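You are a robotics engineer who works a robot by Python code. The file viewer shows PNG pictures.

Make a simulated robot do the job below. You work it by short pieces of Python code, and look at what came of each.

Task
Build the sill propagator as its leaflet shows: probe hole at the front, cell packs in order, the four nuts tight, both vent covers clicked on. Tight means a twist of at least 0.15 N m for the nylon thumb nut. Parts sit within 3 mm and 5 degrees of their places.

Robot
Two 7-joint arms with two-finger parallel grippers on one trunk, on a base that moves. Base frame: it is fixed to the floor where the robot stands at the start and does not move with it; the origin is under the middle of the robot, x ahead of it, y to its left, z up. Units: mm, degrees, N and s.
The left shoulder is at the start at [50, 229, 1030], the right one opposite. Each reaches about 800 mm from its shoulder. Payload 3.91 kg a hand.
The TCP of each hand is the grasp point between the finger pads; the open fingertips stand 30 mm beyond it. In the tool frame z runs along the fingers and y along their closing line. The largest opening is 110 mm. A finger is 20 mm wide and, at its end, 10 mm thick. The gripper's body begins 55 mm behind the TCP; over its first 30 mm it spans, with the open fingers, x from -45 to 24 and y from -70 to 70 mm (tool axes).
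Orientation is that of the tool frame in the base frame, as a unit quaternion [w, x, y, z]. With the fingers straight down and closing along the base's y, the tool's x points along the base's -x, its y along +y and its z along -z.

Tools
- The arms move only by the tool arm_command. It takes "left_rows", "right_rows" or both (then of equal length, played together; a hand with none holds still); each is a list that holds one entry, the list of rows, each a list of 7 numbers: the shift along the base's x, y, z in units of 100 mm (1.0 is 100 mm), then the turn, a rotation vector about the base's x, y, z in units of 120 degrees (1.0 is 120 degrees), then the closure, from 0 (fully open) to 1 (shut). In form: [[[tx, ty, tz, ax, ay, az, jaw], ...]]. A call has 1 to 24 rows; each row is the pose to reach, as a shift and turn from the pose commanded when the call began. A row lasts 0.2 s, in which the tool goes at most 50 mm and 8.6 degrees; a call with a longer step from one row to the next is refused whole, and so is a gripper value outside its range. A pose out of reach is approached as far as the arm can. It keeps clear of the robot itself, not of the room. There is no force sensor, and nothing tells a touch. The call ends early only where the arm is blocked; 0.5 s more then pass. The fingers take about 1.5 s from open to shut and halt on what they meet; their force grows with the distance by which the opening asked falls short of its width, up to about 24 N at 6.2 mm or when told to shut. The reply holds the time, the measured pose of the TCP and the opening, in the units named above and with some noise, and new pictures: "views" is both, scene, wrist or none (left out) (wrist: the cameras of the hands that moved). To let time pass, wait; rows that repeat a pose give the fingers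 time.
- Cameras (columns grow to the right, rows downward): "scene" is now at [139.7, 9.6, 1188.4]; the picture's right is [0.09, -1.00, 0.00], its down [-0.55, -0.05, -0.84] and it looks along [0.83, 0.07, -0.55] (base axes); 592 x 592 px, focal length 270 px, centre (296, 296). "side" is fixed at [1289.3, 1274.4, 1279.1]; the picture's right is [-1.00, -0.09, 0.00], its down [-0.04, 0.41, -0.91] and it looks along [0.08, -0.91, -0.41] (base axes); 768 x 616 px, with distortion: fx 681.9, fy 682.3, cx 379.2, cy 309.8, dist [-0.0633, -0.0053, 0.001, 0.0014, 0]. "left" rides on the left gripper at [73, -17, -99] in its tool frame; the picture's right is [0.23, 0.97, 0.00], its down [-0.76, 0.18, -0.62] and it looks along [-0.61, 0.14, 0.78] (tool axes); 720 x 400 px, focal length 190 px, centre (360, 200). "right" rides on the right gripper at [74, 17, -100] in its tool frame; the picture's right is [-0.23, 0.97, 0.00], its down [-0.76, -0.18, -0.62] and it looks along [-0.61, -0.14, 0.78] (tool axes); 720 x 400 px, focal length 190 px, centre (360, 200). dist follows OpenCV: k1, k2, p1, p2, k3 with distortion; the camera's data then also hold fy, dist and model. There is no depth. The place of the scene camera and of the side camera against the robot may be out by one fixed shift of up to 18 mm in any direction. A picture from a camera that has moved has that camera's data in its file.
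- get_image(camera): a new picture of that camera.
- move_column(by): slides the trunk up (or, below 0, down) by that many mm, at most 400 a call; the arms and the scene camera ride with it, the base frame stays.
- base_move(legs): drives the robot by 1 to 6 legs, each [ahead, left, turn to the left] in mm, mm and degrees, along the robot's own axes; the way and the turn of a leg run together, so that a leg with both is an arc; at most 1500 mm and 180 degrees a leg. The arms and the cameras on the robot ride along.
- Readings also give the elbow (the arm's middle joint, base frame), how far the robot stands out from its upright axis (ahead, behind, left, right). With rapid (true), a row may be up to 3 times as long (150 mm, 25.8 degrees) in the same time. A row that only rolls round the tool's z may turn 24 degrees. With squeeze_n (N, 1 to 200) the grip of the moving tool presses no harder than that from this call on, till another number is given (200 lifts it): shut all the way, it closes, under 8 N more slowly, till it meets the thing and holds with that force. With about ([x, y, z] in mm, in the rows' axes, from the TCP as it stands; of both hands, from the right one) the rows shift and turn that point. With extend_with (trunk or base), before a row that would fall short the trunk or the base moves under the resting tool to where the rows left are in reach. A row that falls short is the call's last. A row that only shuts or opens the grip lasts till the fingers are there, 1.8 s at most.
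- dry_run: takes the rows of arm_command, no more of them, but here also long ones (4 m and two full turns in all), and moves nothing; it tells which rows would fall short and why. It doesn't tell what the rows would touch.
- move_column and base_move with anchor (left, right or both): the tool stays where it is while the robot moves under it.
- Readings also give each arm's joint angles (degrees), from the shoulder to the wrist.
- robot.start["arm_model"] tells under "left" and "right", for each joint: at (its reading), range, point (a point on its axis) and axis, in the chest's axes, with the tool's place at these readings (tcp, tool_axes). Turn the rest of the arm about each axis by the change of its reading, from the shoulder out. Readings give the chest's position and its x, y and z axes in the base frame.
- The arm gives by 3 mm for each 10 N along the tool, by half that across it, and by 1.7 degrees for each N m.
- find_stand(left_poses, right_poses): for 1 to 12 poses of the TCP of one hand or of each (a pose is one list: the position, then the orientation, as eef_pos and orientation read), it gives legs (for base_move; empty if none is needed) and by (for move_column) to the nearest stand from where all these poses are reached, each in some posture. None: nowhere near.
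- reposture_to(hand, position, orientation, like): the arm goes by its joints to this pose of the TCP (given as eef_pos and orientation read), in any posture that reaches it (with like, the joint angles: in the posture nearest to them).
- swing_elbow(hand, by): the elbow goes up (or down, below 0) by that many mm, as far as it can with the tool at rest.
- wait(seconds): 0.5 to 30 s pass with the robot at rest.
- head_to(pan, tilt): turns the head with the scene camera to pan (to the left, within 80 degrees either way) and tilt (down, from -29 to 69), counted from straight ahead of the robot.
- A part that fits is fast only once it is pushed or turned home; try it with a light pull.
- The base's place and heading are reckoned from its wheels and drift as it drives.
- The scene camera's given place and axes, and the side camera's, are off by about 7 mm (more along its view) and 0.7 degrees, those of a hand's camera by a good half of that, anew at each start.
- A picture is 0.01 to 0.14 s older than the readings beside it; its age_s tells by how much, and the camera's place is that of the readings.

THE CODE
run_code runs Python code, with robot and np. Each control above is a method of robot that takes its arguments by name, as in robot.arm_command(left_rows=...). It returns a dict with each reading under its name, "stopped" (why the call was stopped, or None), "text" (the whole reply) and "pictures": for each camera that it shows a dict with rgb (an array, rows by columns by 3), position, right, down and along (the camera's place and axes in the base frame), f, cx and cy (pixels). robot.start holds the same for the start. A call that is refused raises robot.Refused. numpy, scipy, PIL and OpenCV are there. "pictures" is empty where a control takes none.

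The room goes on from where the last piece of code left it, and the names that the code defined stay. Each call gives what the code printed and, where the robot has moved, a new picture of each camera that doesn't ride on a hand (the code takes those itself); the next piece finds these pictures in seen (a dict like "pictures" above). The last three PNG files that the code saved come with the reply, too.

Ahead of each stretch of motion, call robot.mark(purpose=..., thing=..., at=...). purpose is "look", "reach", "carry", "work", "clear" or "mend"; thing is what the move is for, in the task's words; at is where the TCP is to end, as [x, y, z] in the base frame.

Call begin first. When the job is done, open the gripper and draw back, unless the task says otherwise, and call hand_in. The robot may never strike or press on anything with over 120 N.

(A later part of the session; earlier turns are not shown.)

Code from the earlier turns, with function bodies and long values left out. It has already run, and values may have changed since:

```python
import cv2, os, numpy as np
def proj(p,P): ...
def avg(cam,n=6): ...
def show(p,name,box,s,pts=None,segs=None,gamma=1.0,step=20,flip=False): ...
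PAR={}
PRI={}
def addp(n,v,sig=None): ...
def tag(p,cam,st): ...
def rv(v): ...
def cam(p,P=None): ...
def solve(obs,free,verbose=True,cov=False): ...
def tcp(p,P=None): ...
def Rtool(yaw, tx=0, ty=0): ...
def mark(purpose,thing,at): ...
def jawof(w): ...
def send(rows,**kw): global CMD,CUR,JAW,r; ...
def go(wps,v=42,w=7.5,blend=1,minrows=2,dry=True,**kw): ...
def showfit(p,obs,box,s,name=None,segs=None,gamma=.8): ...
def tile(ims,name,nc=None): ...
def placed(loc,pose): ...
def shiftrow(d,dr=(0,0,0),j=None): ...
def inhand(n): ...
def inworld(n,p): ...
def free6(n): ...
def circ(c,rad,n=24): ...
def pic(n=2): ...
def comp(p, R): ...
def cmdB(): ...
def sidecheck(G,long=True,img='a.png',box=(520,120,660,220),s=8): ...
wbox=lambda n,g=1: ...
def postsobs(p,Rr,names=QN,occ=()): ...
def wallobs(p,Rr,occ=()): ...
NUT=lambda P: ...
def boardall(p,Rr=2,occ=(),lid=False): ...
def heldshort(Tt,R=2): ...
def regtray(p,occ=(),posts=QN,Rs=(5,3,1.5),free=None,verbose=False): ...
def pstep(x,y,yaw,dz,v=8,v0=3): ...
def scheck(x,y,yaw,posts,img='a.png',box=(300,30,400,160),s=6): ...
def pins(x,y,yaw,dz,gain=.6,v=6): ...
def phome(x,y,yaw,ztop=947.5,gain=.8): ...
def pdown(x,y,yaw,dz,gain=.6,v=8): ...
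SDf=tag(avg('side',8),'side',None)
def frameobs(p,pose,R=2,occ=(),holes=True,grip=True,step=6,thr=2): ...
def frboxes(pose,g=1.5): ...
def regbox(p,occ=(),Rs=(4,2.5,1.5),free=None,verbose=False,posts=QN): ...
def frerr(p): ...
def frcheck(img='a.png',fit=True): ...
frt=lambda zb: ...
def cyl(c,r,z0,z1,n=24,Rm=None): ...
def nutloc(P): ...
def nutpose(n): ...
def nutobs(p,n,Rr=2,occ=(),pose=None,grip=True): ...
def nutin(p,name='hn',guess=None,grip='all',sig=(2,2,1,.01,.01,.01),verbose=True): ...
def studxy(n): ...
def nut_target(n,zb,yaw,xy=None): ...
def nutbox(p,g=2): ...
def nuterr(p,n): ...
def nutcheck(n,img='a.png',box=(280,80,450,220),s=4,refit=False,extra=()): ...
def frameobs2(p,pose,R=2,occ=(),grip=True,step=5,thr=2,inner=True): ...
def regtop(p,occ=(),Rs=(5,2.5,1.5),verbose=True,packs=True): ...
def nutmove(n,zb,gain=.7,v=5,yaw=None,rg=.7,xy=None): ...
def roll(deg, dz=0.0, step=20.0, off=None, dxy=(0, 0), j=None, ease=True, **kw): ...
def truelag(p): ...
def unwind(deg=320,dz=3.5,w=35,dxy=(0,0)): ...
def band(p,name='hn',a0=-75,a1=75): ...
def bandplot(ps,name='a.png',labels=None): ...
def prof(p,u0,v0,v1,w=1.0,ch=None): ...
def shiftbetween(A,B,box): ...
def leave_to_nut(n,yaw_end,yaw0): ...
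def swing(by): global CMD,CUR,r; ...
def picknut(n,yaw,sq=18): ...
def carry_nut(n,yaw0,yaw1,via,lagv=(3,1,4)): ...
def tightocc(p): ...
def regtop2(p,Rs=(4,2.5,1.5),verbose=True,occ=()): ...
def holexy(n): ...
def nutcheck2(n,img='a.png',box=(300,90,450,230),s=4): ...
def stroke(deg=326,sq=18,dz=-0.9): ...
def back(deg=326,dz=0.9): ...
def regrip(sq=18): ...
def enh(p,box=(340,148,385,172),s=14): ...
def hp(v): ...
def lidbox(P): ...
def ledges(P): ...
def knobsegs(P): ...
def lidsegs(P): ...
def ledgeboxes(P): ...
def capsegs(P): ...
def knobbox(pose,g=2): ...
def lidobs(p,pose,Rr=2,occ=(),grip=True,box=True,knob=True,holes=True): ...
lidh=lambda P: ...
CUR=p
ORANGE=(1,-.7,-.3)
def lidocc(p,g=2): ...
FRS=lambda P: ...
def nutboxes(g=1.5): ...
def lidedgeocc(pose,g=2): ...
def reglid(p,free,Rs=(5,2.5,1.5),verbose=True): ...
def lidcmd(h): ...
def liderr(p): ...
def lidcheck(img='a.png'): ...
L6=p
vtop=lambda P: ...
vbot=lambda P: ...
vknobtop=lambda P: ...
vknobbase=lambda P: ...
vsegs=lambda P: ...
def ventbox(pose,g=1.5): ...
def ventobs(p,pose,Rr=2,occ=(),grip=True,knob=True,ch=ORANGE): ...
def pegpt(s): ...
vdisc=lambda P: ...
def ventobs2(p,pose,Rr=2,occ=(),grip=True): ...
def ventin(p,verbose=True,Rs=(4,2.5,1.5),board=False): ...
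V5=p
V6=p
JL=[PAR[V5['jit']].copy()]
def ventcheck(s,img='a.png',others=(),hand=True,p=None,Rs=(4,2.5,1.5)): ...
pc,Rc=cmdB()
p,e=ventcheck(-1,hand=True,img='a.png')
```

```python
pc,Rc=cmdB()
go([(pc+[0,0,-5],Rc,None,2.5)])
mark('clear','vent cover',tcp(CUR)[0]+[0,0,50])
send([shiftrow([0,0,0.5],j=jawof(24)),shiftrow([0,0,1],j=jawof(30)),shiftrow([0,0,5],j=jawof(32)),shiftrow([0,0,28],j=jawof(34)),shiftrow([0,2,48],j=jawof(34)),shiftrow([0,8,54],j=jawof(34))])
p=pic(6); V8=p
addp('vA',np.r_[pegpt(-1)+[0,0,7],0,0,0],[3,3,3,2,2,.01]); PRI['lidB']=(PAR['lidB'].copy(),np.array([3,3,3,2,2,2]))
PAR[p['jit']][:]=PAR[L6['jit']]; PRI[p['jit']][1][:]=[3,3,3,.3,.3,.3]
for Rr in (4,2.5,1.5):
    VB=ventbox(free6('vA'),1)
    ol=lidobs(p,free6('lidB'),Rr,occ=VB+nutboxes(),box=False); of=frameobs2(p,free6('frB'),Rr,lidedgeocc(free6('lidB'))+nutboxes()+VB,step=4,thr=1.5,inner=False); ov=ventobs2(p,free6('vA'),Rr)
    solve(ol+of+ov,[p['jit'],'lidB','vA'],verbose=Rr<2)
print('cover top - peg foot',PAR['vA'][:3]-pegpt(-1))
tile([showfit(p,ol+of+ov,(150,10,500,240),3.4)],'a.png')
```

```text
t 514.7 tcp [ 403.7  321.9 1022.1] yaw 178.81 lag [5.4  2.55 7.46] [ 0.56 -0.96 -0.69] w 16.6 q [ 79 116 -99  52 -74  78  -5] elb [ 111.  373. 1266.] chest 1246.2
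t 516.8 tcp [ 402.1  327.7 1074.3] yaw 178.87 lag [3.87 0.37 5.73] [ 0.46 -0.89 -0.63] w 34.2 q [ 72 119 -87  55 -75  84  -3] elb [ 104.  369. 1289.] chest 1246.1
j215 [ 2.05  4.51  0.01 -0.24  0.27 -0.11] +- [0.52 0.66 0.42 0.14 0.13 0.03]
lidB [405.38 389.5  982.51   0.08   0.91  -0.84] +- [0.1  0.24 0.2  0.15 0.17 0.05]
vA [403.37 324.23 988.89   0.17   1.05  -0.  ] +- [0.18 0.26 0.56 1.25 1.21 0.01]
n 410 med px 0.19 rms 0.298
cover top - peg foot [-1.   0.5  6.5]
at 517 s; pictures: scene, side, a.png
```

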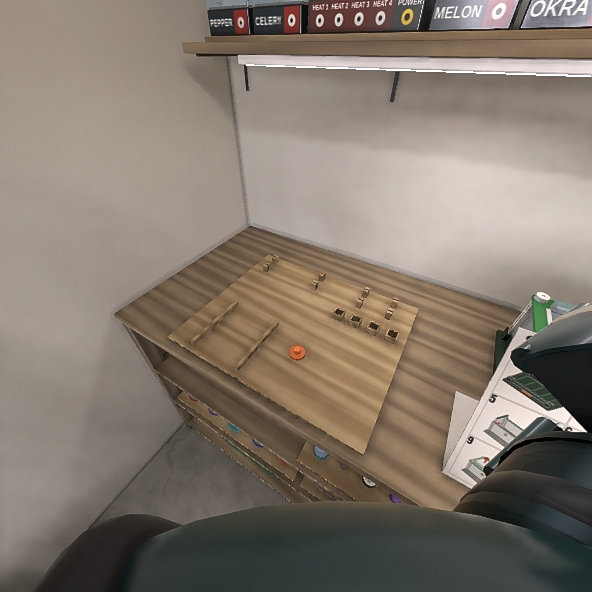

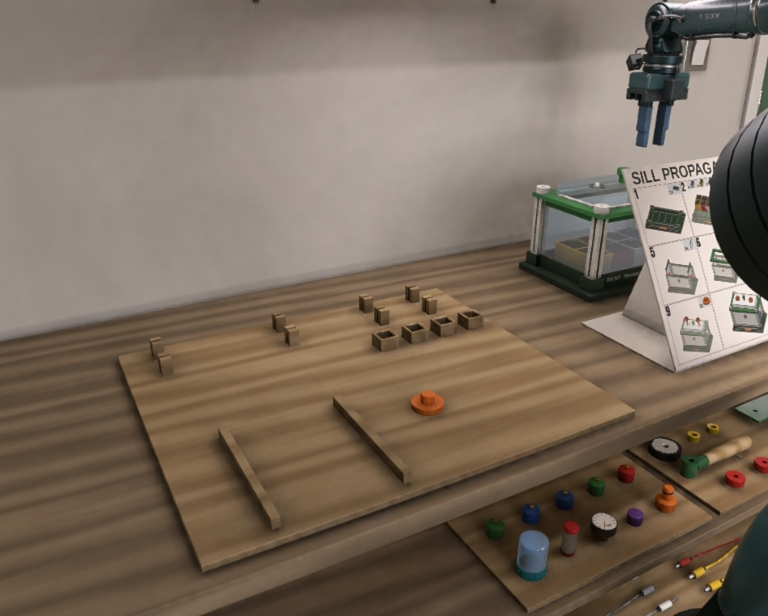

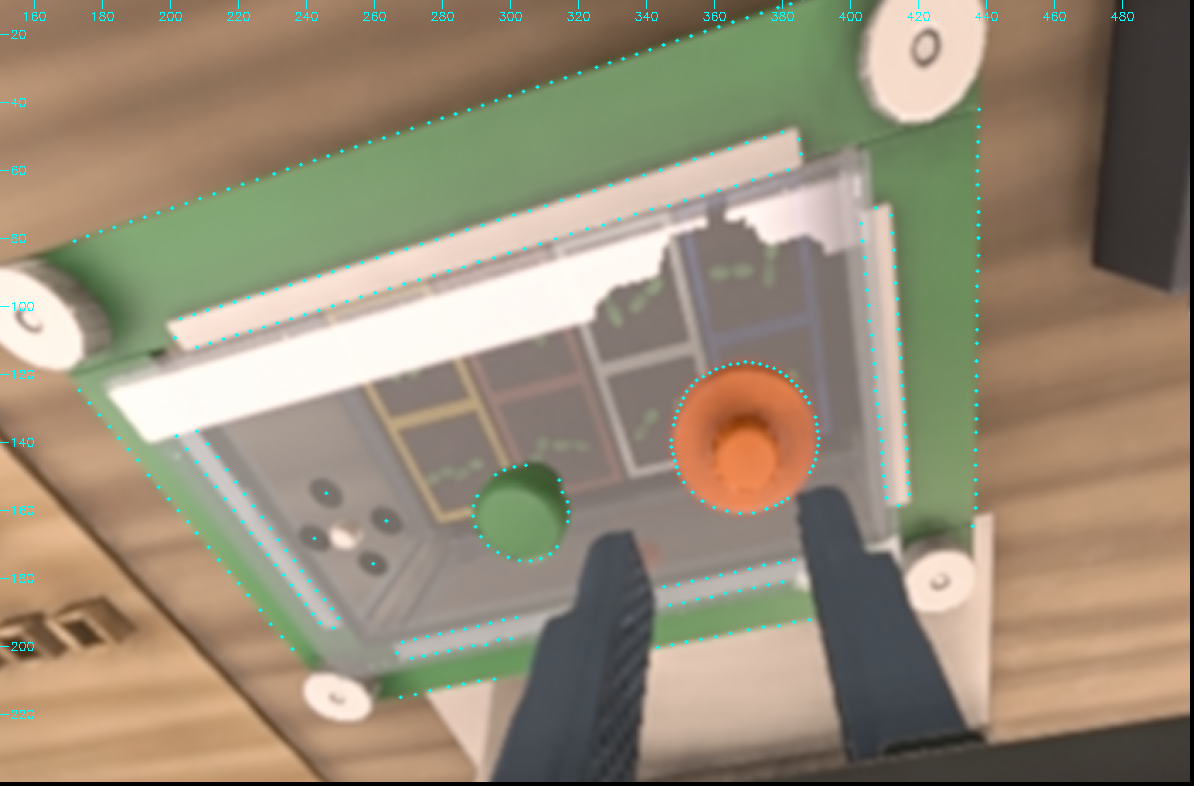

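```python
v=PAR['v1'][:3]; print(v); hov=v+[-4,-3,31+28-3]; Rv=rv([-.5,.7,0])@Rtool(180)
mark('reach','vent cover',v+[0,0,31])
go([((398,620,1072),Rv,jawof(36)),((335,780,1030),Rv,None),(hov+[22,-20,55],Rv,None,40),(hov+[0,0,18],Rv,None,28),(hov,Rv,None,14)],v=45)
p=pic(4); W1=p
PRI[p['jit']][1][:]=[5,5,1.5,.1,.1,.1]; PAR[p['jit']][:3]=[-3,3,-2]
for Rr in (7,3,1.5):
    o=ventobs(p,free6('v1'),Rr,knob=Rr<5); solve(o,[p['jit']],verbose=Rr<2)
t,R=tcp(p); print(t,'vent in tool',(R.T@(PAR['v1'][:3]-t)).round(2)); truelag(p)
tile([showfit(p,o,(310,105,420,200),8,segs=placed(vsegs,free6('v1'))(PAR))],'a.png')
```

```text
[154.3 979.1 815.8]
t 521.5 tcp [154.2 978.9 877.9] yaw 179.53 lag [3.92 2.82 6.15] [ 0.42 -0.91 -0.47] w 35.5 q [  60   46  -79   88 -111   78  104] elb [ 203.  690. 1138.] chest 1250.4
j216 [-1.8   1.44 -1.2  -0.01 -0.07 -0.  ] +- [0.29 0.3  0.38 0.1  0.1  0.1 ]
n 75 med px 0.194 rms 0.354
[152.4 980.4 876.7] vent in tool [ 1.6  1.2 61. ]
true lag [2.1 4.3 5. ] [ 0.4 -1.  -0.5]
at 521 s; pictures: scene, side, a.png
```

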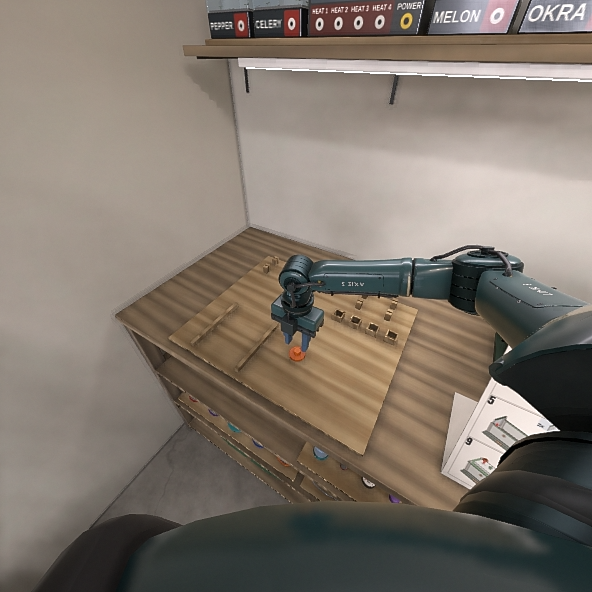

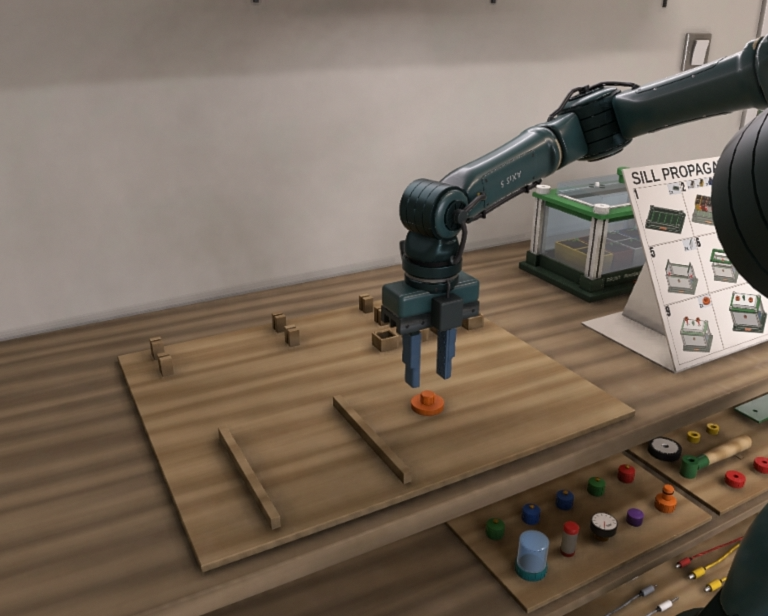

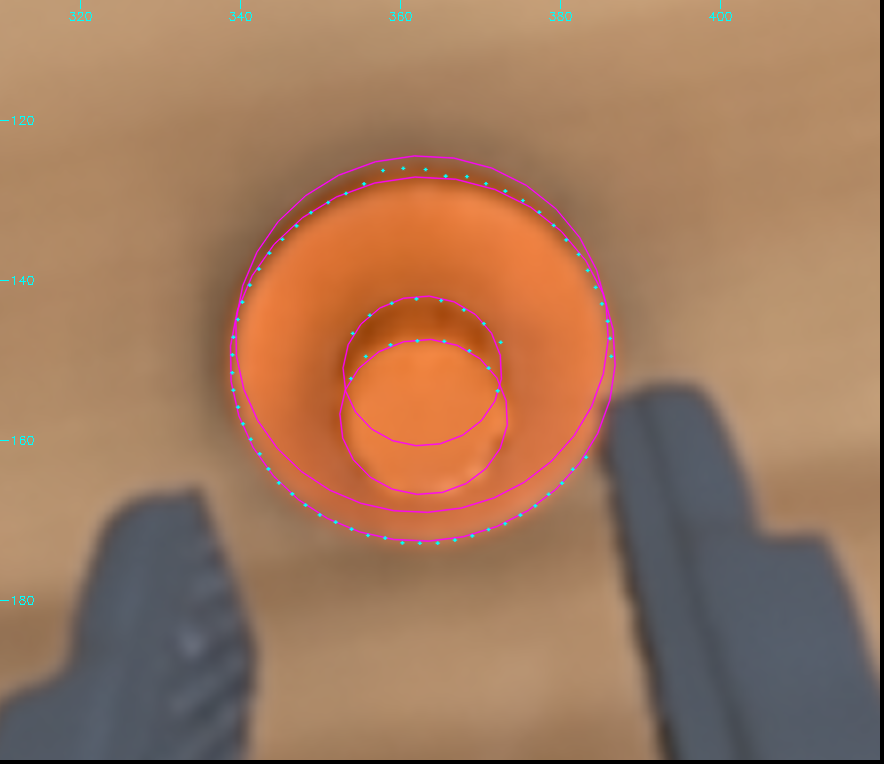

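```python
pg,Rg=comp(PAR['v1'][:3]+[0,0,32.5],Rtool(180)); print(pg)
go([(pg+[0,0,12],Rg,jawof(31),12),(pg,Rg,jawof(28),5)])
p=pic(4); W2=p; PRI[p['jit']]=(PAR[W1['jit']].copy(),np.array([3,3,1.5,.1,.1,.1])); PAR[p['jit']][:]=PAR[W1['jit']]
for Rr in (4,2.5,1.5):
    o=ventobs(p,free6('v1'),Rr); solve(o,[p['jit']],verbose=Rr<2)
t,R=tcp(p); k=R.T@(PAR['v1'][:3]-t); print(t,'vent in tool',k.round(2)); truelag(p)
if np.abs(k[:2]).max()<3.5 and 30.3<k[2]<34.5:
    d=.6*(R@[k[0],k[1],0]); d[2]=0
    send([shiftrow(d,j=jawof(23))]+[shiftrow(d,j=1.0)]*4)
    p=pic(6); W3=p
    addp('hv',[0.3,0,k[2],0,0,0],[3,1,1.,.5,.5,.01]); T,o=ventin(p,board=True)
    tile([showfit(T,o,(315,125,410,215),7,segs=placed(vsegs,inhand('hv'))(PAR)),show(avg('side',6),None,(400,370,455,420),11,gamma=.8)],'a.png')
```

```text
[152.2 974.8 843.3]
t 523.0 tcp [156.1 976.8 848.1] yaw -179.94 lag [3.94 1.97 4.75] [ 0.1  -0.64 -0.41] w 28.5 q [  57   44  -80   84 -112   75  101] elb [ 197.  693. 1123.] chest 1250.4
j217 [-1.51  2.73 -2.42 -0.02 -0.1  -0.01] +- [0.25 0.27 0.4  0.1  0.1  0.1 ]
n 46 med px 0.182 rms 0.388
[154.6 979.5 845.6] vent in tool [-0.2  0.3 29.9]
true lag [2.4 4.7 2.3] [ 0.1 -0.7 -0.4]
at 523 s; pictures: scene, side
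```

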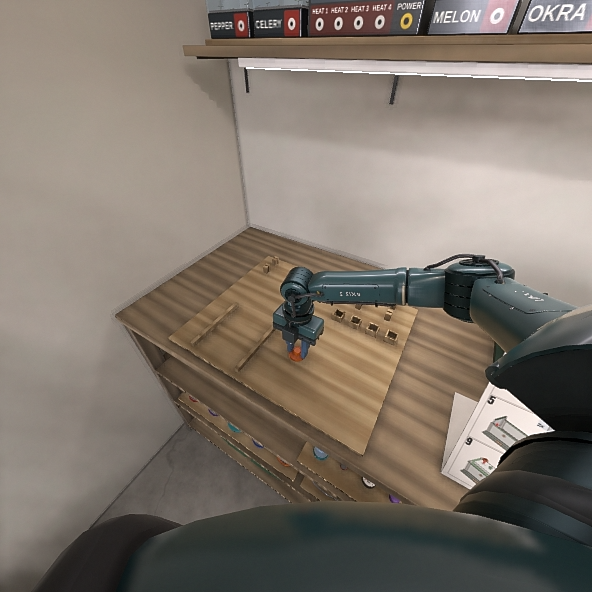

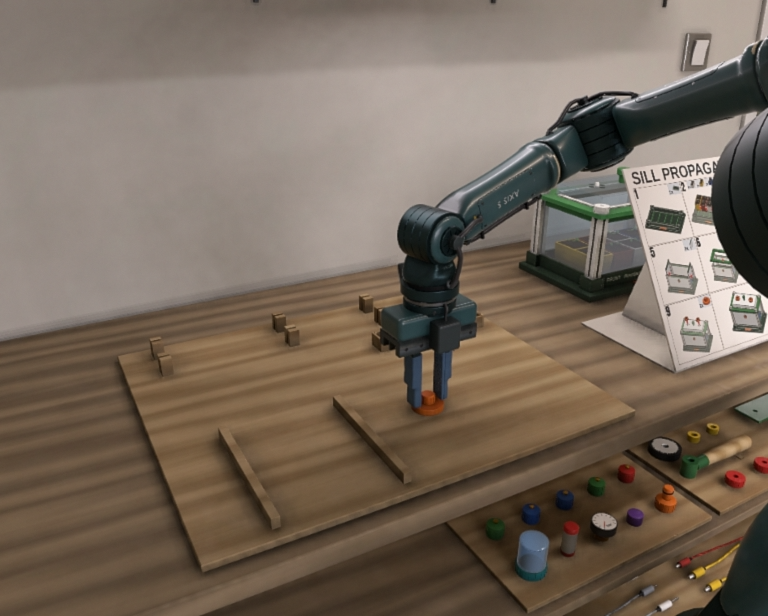

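```python
d=np.array([0,0,.7])
send([shiftrow(d,j=jawof(23))]+[shiftrow(d,j=1.0)]*4)
p=pic(6); W3=p
addp('hv',[0,0,31.8,0,0,0],[3,1,1.,.5,.5,.01]); T,o=ventin(p,board=True)
tile([showfit(T,o,(315,125,410,215),7,segs=placed(vsegs,inhand('hv'))(PAR)),show(avg('side',6),None,(400,370,455,420),10,gamma=.8)],'a.png')
```

```text
t 524.6 tcp [155.5 977.1 847.9] yaw -179.84 lag [3.33 2.32 3.91] [ 0.34 -1.1  -0.31] w 16.7 q [  57   44  -80   85 -113   75  102] elb [ 197.  693. 1123.] chest 1250.4
hv [ 0.04  1.02 30.27 -0.19 -0.43  0.  ] +- [0.21 0.1  0.41 0.45 0.32 0.01]
n 42 med px 0.206 rms 0.523
at 525 s; pictures: scene, side, a.png
```

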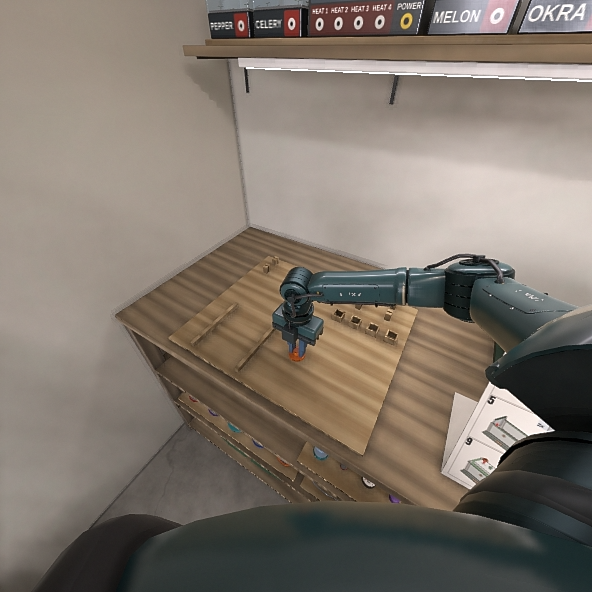

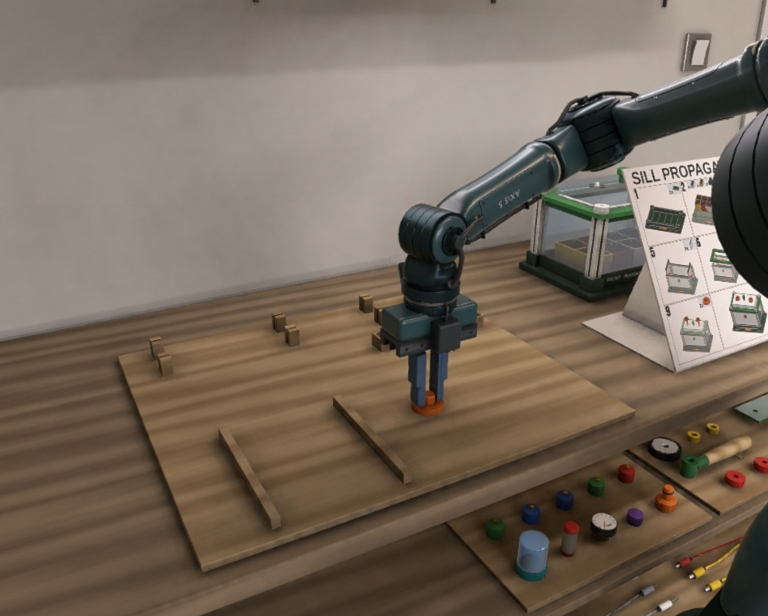

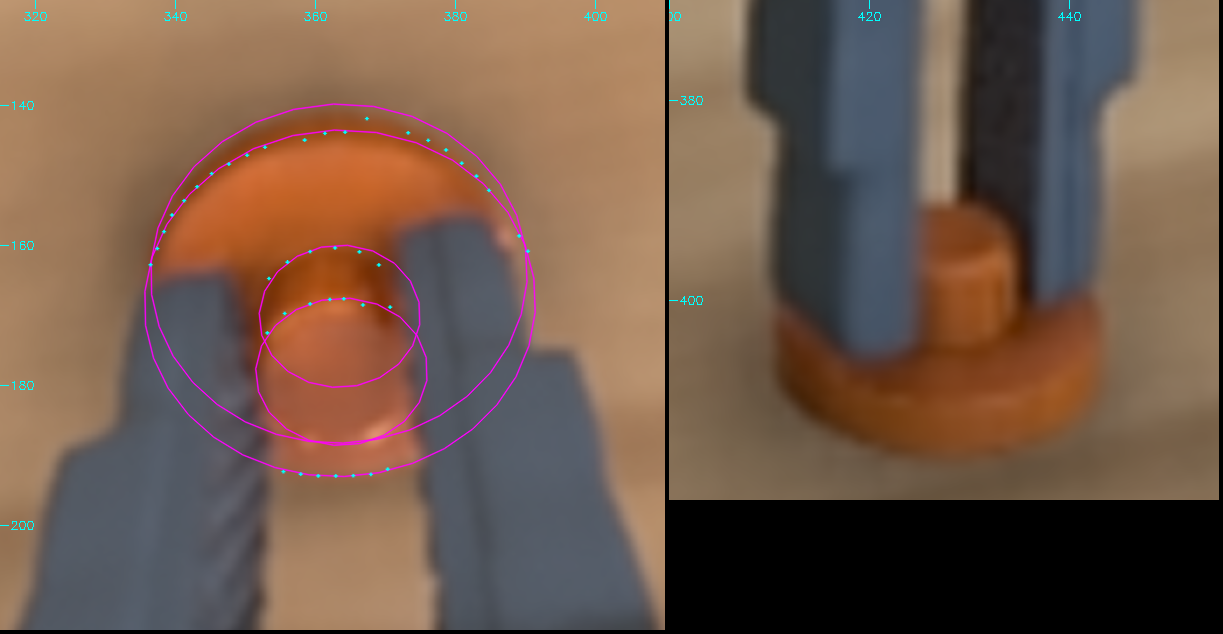

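```python
PAR['lidB'][:]=[404.8,389.7,981.3,0,0,-0.82]; JL[0]=np.array([-1.5,3.6,0,-.35,-.45,0.])
PAR['vA'][:]=np.r_[pegpt(-1)+[0,0,7],0,0,0]
pc,Rc=cmdB(); PG=pegpt(1); print(PG)
mark('carry','vent cover',PG+[0,0,38])
Rv=rv([-.5,.9,0])@Rtool(179.5); hov=np.array([400.7,450.9,1026.5])
go([(pc+[0,0,8],Rc,None,8),(pc+[4,-3,70],Rc,None,32),((215,915,1010),Rv,None),((335,780,1062),Rv,None),((396,620,1064),Rv,None),((hov[0],hov[1]+20,1054),Rv,None),(hov+[0,1,14],Rv,None,20),(hov,Rv,None,10)],v=45)
PAR['hv'][:]=[-.3,.2,31.5,0,0,0]
p,e=ventcheck(1,others=ventbox(free6('vA')),Rs=(6,4,2.5,1.5)); W4=p
tile([show(avg('side',8),None,(550,140,640,215),10,gamma=.8)],'b.png')
```

```text
[405.7 455.5 981.3]
t 529.4 tcp [ 406.2  451.4 1032. ] yaw 179.16 lag [5.49 0.45 5.47] [ 0.24 -0.94 -0.34] w 16.7 q [ 72 115 -90  74 -78  77  19] elb [ 122.  381. 1287.] chest 1250.9
hv [-1.49 -0.06 32.68  0.1  -0.15  0.  ] +- [0.17 0.1  0.41 0.49 0.45 0.01]
n 29 med px 0.104 rms 0.207
j219 [-1.58  2.37  0.11 -0.12 -0.32 -0.21] +- [0.22 0.16 0.12 0.04 0.08 0.03]
n 206 med px 0.244 rms 0.455
cover bottom - peg foot [-2.4 -2.  11.1] tilt [-0.5 -0.2] peg foot in tool [ 0.8 -2.1 50.8]
true lag [3.9 2.8 5.6] [ 0.1 -1.3 -0.6]
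at 529 s; pictures: scene, side, a.png, b.png
```

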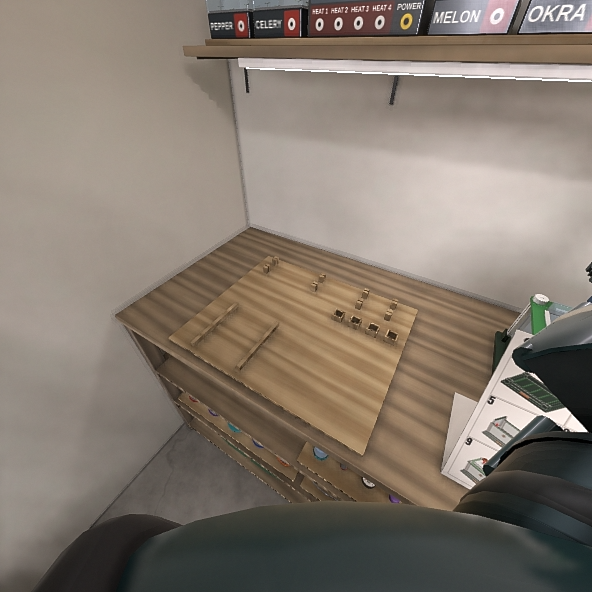

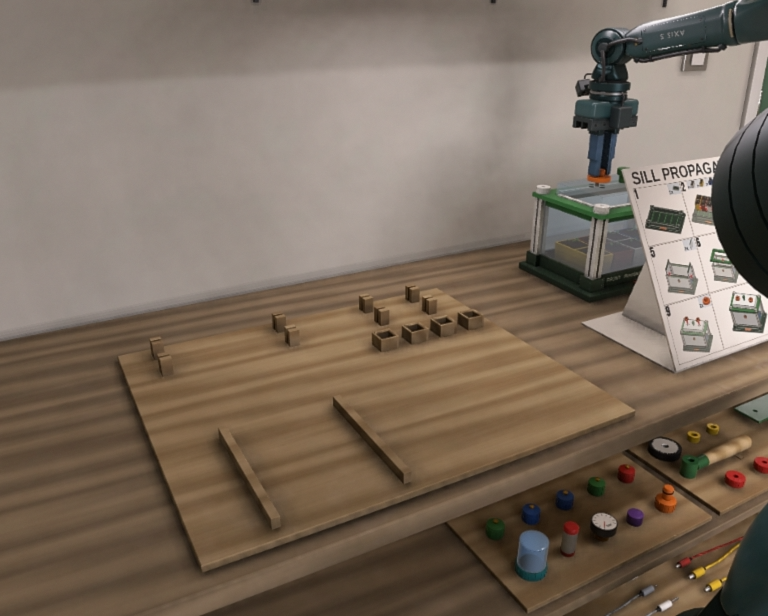

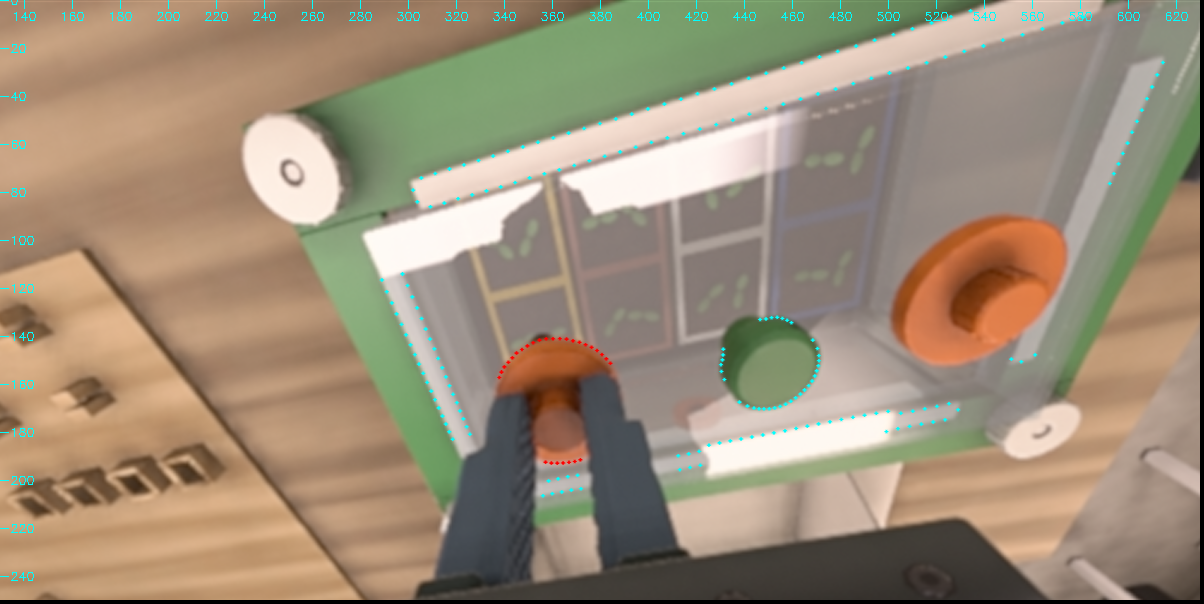

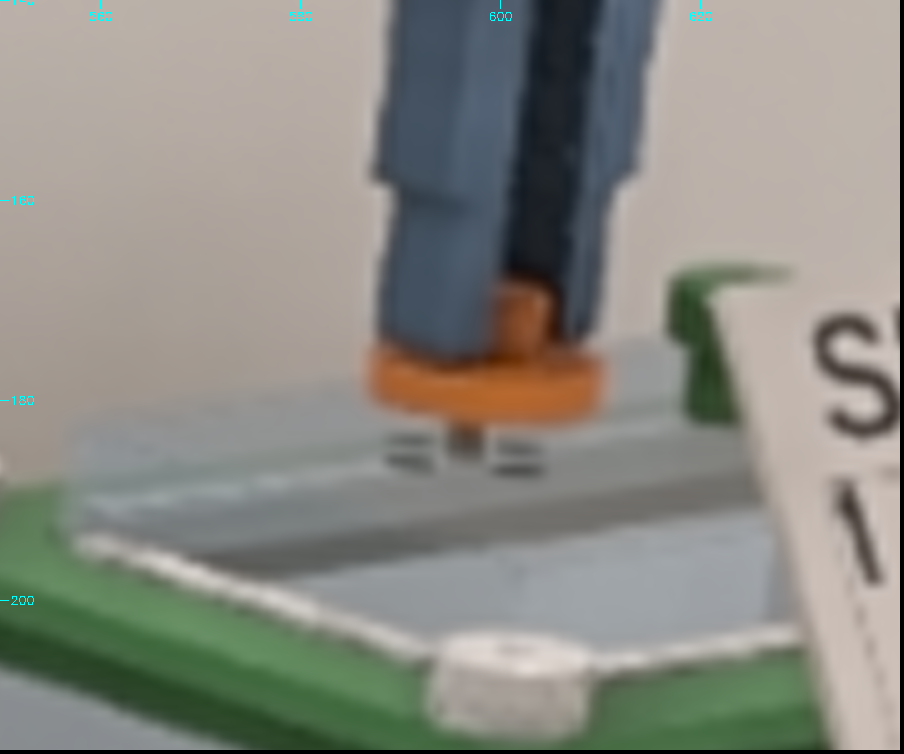

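```python
pc,Rc=cmdB()
go([(pc+[1.1,1.7,-2.5],Rc,None,1.5)])
p,e=ventcheck(1,others=ventbox(free6('vA')),img=None); W5=p
tile([show(avg('side',8),None,(575,160,625,200),16,gamma=.8)],'b.png')
```

```text
t 530.4 tcp [ 406.5  453.4 1030.9] yaw 179.08 lag [4.68 0.78 6.85] [ 0.3  -0.89 -0.42] w 16.7 q [ 72 114 -90  74 -78  77  19] elb [ 124.  382. 1285.] chest 1250.9
hv [-1.75 -0.07 33.14  0.13 -0.18  0.  ] +- [0.17 0.1  0.41 0.49 0.44 0.01]
n 29 med px 0.062 rms 0.107
j220 [-2.8   2.9  -0.78 -0.16 -1.05 -0.11] +- [0.22 0.15 0.12 0.04 0.08 0.03]
n 220 med px 0.253 rms 0.461
cover bottom - peg foot [-3.1  0.6  8.7] tilt [-0.5 -0.8] peg foot in tool [ 1.2  0.5 48.8]
true lag [1.9 3.7 6.1] [ 0.1 -1.9 -0.5]
at 530 s; pictures: scene, side, b.png
```

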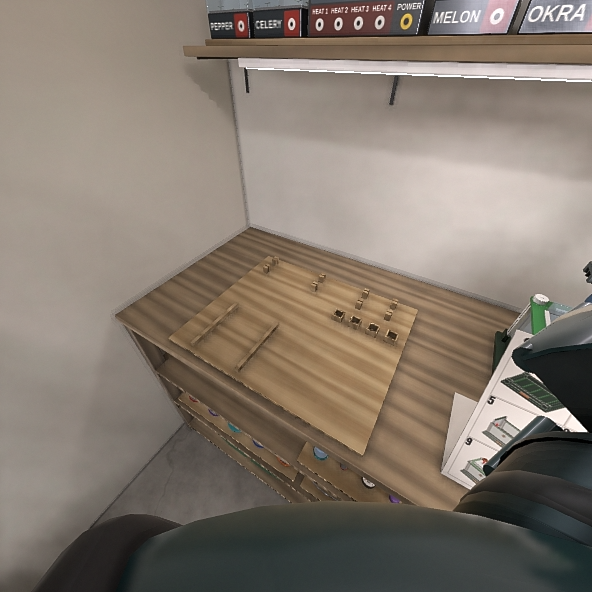

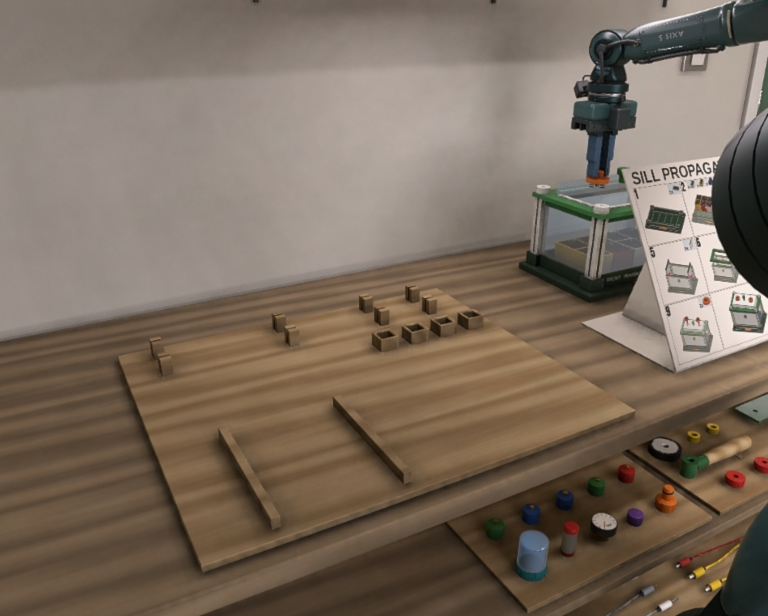

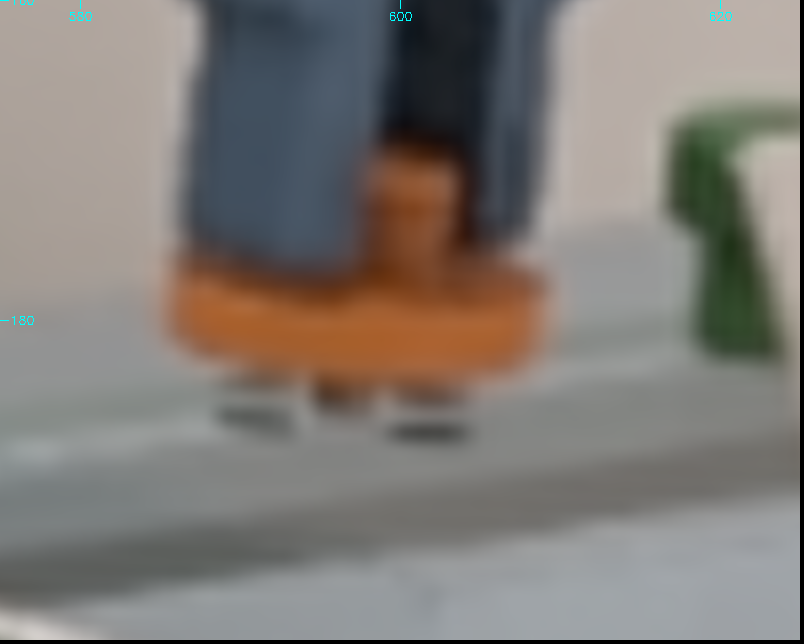

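```python
def refit(p,s,pitch=-.42):
    PAR[p['jit']][3:5]=[-.15,pitch]; PRI[p['jit']]=(PAR[p['jit']].copy(),np.array([3,3,3,.05,.02,.5]))
    VB=ventbox(inworld('hv',p),2)+ventbox(free6('vA'))
    for Rr in (2.5,1.5):
        ol=lidobs(p,free6('lidB'),Rr,occ=VB+nutboxes(),box=False); solve(ol,[p['jit']],verbose=Rr<2)
    t,R=inworld('hv',p)(PAR); e=t+R@[0,0,-PAR['vd'][1]]-pegpt(s); print(e.round(2)); return e
PAR['hv'][:]=[-1.3,0,32.3,0,0,0]
refit(W4,1); refit(W5,1)
S9=avg('side',16); tag(S9,'side',SDf['st']); S9['jit']='jS9'; addp('jS9',PAR['jS7'],[3,3,3,.2,.2,.2])
I=S9['rgbf']; og=I@np.array(ORANGE)
row=og[179:182].mean(0); xs=np.arange(575,620); v=row[xs]; h=(v.max()+np.median(np.r_[v[:5],v[-5:]]))/2
i=np.where(v>h)[0]; l=xs[i[0]]-(v[i[0]]-h)/(v[i[0]]-v[i[0]-1]); rr=xs[i[-1]]+(v[i[-1]]-h)/(v[i[-1]]-v[i[-1]+1]); print('disc',l,rr,(l+rr)/2)
lum=I.mean(2); 
for vv in (184,185,186,187): print(vv,np.round(lum[vv,587:607]).astype(int))
print(proj(cam(S9),np.array([pegpt(1),pegpt(1)+[0,0,3],pegpt(1)+[0,0,11],pegpt(1)+[1,0,0],pegpt(1)+[0,1,0]])).round(2))
```

```text
j219 [-1.86  2.38  0.19 -0.13 -0.42 -0.21] +- [0.07 0.13 0.08 0.03 0.02 0.03]
n 206 med px 0.24 rms 0.458
[-2.4 -2.  11.6]
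j220 [-4.16  2.94 -0.91 -0.11 -0.41  0.08] +- [0.08 0.16 0.1  0.04 0.02 0.05]
n 135 med px 0.44 rms 0.577
[-4.4  0.7  9.4]
disc 585.6151162790698 608.9053461506029 597.2602312148363
184 [122 117  99  85  77  77  87  95  57  56  66  71  82  73  69  72  82  95 113 121]
185 [118 117 108 105 101 102 108 108  60  52  66  80 104  84  69  65  74  93 115 118]
186 [130 122  85  74  73  78  95 121  97  87  88  97 113 106  98  94  96 102 112 113]
187 [139 135 120 105  93  88  93 116 114 112 111 109  95  66  55  54  58  80 106 112]
[[596.4 185.3]
 [596.6 183.7]
 [597.1 179.3]
 [596.  185.2]
 [596.  185.3]]
at 530 s; pictures: none, as the robot has not moved
```

```python
JL[0]=PAR[W4['jit']].copy()
p,e=ventcheck(1,others=ventbox(free6('vA')),Rs=(6,4,2.5,1.5)); W6=p
```

```text
hv [-1.74 -0.06 33.09  0.06 -0.01  0.  ] +- [0.17 0.1  0.41 0.49 0.44 0.01]
n 29 med px 0.063 rms 0.117
j221 [-3.01  2.8  -0.69 -0.13 -1.12 -0.11] +- [0.22 0.15 0.12 0.04 0.08 0.03]
n 220 med px 0.243 rms 0.476
cover bottom - peg foot [-3.2  0.6  8.8] tilt [-0.4 -1.1] peg foot in tool [ 1.3  0.4 48.9]
true lag [1.7 3.6 6.2] [ 0.2 -2.  -0.5]
at 530 s; pictures: a.png
```

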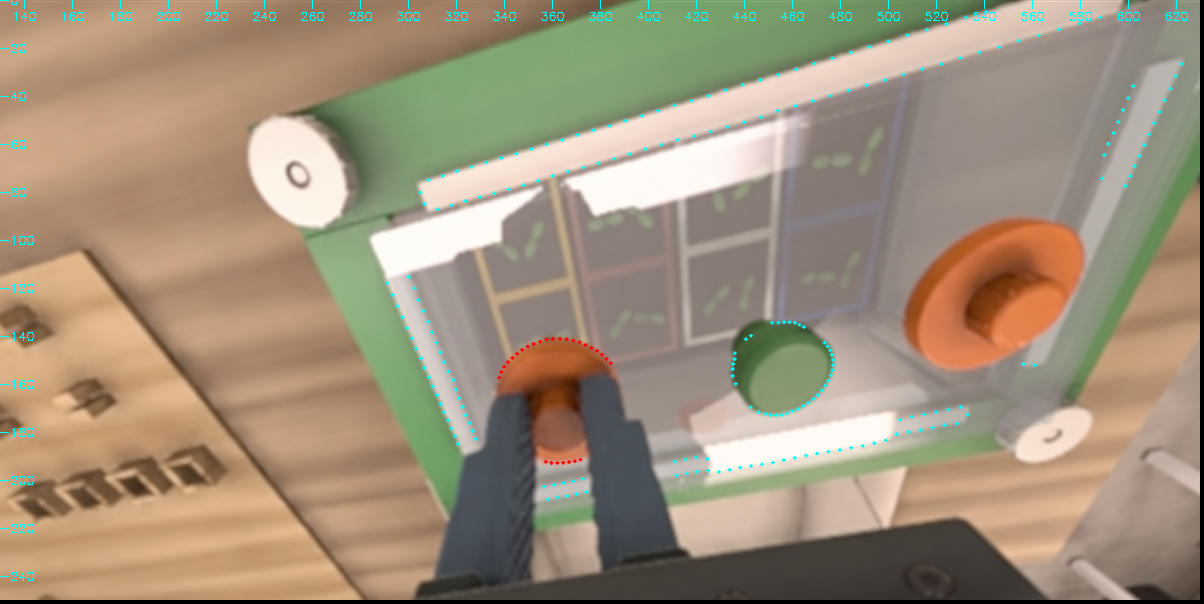

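```python
pc,Rc=cmdB()
go([(pc+[.8,0,-.8],Rc,None,1.2),(pc+[.8,0,-7],Rc,None,2)])
def sidegap():
    S=avg('side',12); og=S['rgbf']@np.array(ORANGE); col=og[170:195,594:601].mean(1); h=(col.max()+np.median(col[-4:]))/2
    i=np.where(col>h)[0][-1]; vb=170+i+(col[i]-h)/(col[i]-col[i+1])
    row=og[int(round(vb))-4:int(round(vb))-1].mean(0); xs=np.arange(575,620); v=row[xs]; h=(v.max()+np.median(np.r_[v[:5],v[-5:]]))/2
    i=np.where(v>h)[0]; l=xs[i[0]]-(v[i[0]]-h)/(v[i[0]]-v[i[0]-1]); rr=xs[i[-1]]+(v[i[-1]]-h)/(v[i[-1]]-v[i[-1]+1])
    print('disc bottom v %.2f centre u %.2f'%(vb,(l+rr)/2)); return S
for dz in (0,3,6): print(dz,proj(cam(S9),circ(pegpt(1)+[0,0,dz],21,64)[:,0])[:,1].max().round(2))
S10=sidegap()
p,e=ventcheck(1,others=ventbox(free6('vA')),img=None); W7=p
tile([show(S9,None,(575,160,625,200),12,gamma=.8),show(S10,None,(575,160,625,200),12,gamma=.8)],'b.png')
```

```text
t 531.9 tcp [ 408.5  454.9 1022.1] yaw 179.01 lag [5.87 2.3  5.1 ] [ 0.17 -0.98 -0.48] w 16.7 q [ 72 114 -91  73 -78  76  19] elb [ 124.  384. 1282.] chest 1250.9
0 188.13
3 186.48
6 184.84
disc bottom v 187.27 centre u 596.20
hv [-1.77 -0.07 33.22  0.11 -0.06  0.  ] +- [0.17 0.1  0.41 0.49 0.44 0.01]
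n 29 med px 0.064 rms 0.091
j222 [-2.62  1.65  0.64 -0.13 -0.48  0.29] +- [0.19 0.14 0.12 0.04 0.07 0.03]
n 217 med px 0.252 rms 0.421
cover bottom - peg foot [-1.3  0.8  1.2] tilt [-0.6 -0.5] peg foot in tool [-0.5  0.7 41.5]
true lag [3.2 4.  5.8] [ 0.1 -1.4 -0.2]
at 532 s; pictures: scene, side, b.png
```

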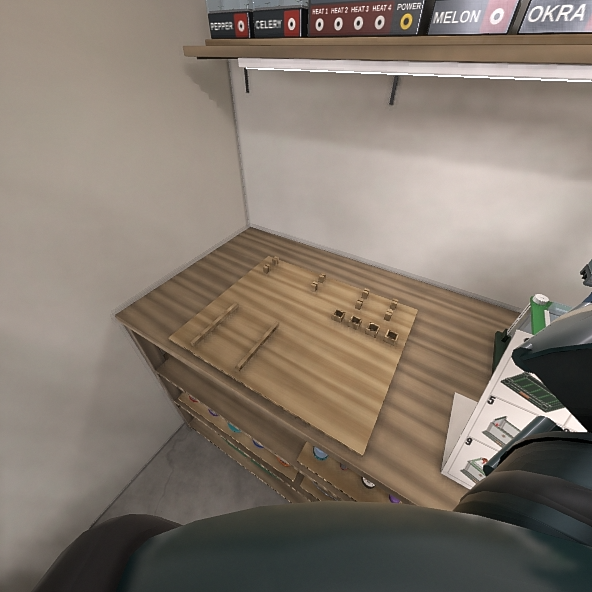

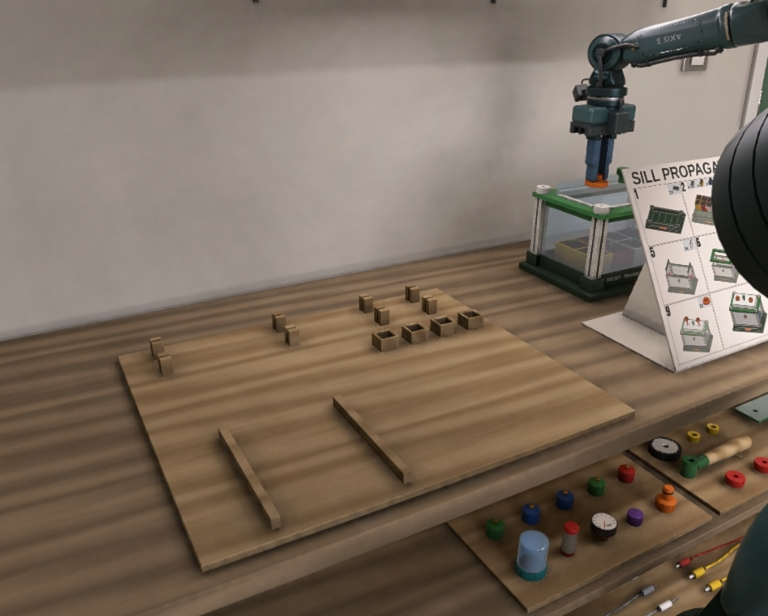

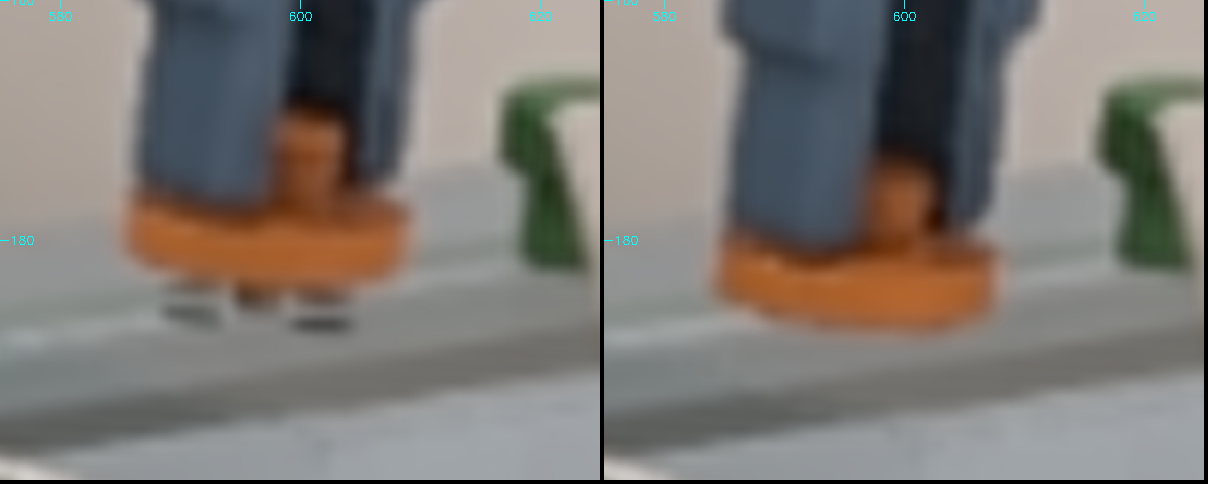

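```python
pc,Rc=cmdB()
mark('work','vent cover',tcp(CUR)[0]-[0,0,2])
go([(pc+[0,0,-8.5],Rc,None,2)])
S11=sidegap()
p,e=ventcheck(1,others=ventbox(free6('vA')),img=None); W8=p
```

```text
t 533.2 tcp [ 407.4  452.4 1021.7] yaw 179.01 lag [ 4.78 -0.25 13.23] [ 0.22 -1.29 -0.48] w 16.7 q [ 72 114 -92  73 -78  75  19] elb [ 124.  384. 1282.] chest 1251.4
disc bottom v 188.09 centre u 596.45
hv [-1.72 -0.11 33.03  0.14 -0.17  0.  ] +- [0.17 0.1  0.41 0.49 0.44 0.01]
n 29 med px 0.074 rms 0.117
j223 [-1.57  3.4  -0.2  -0.06 -0.34  0.21] +- [0.19 0.14 0.11 0.04 0.07 0.03]
n 207 med px 0.244 rms 0.408
cover bottom - peg foot [-1.2  0.1  0.2] tilt [-0.5 -0.6] peg foot in tool [-0.6  0.  40.2]
true lag [ 3.2  3.1 13. ] [ 0.2 -1.6 -0.3]
at 533 s; pictures: scene, side
```

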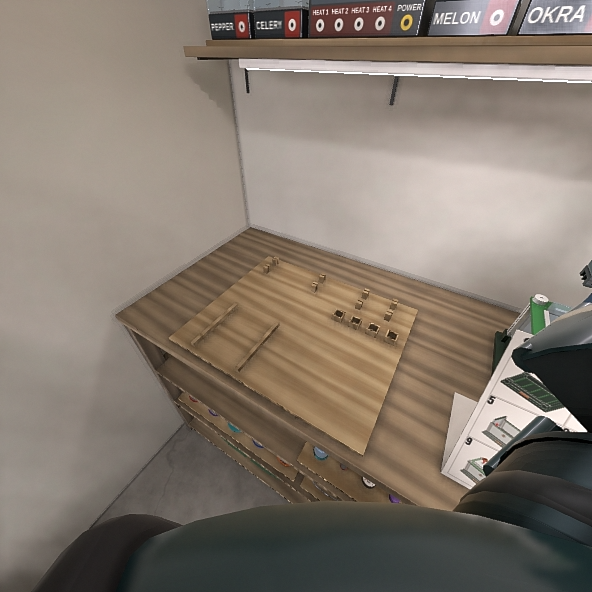

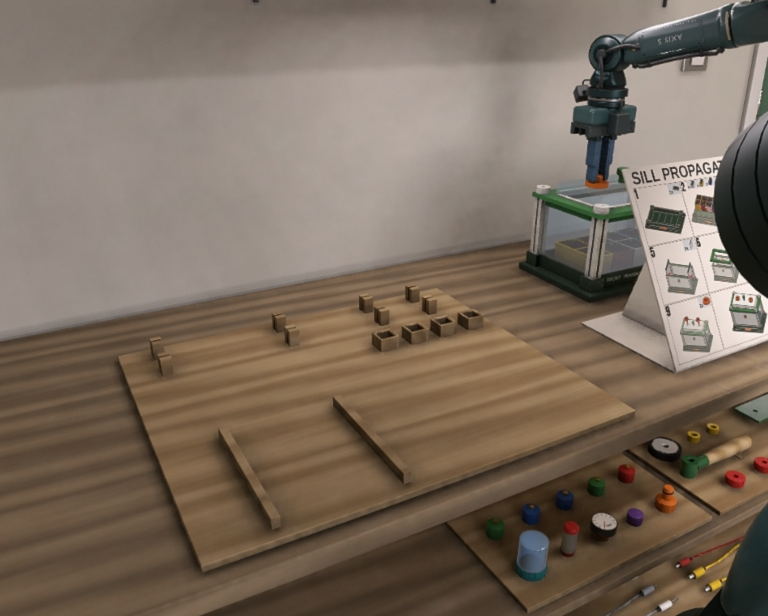

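```python
pc,Rc=cmdB()
go([(pc+[0,0,8],Rc,None,4),(pc+[0,0,11],Rc,None,1.5)])
S12=sidegap()
p,e=ventcheck(1,others=ventbox(free6('vA')),img=None); W9=p
print(JL[0]-PAR[W8['jit']])
tile([show(S11,None,(545,160,635,215),9,gamma=.8),show(S12,None,(545,160,635,215),9,gamma=.8)],'b.png',1)
```

```text
t 534.5 tcp [ 407.2  453.1 1024.1] yaw 179.09 lag [4.59 0.5  4.63] [ 0.1  -0.86 -0.4 ] w 16.7 q [ 72 114 -90  74 -78  76  19] elb [ 125.  385. 1288.] chest 1250.7
disc bottom v 186.63 centre u 597.14
hv [-1.84 -0.08 33.17  0.18 -0.12  0.  ] +- [0.17 0.1  0.41 0.49 0.44 0.01]
n 29 med px 0.037 rms 0.091
j224 [-1.55  2.61 -2.43  0.   -0.52  0.21] +- [0.19 0.14 0.12 0.04 0.07 0.03]
n 208 med px 0.239 rms 0.393
cover bottom - peg foot [-1.6  0.   0.3] tilt [-0.6 -0.4] peg foot in tool [-0.2 -0.1 40.4]
true lag [3.  3.1 2.2] [ 0.1 -1.4 -0.2]
[ 0.  -0.8 -2.2  0.1 -0.2 -0. ]
at 534 s; pictures: scene, side, b.png
```

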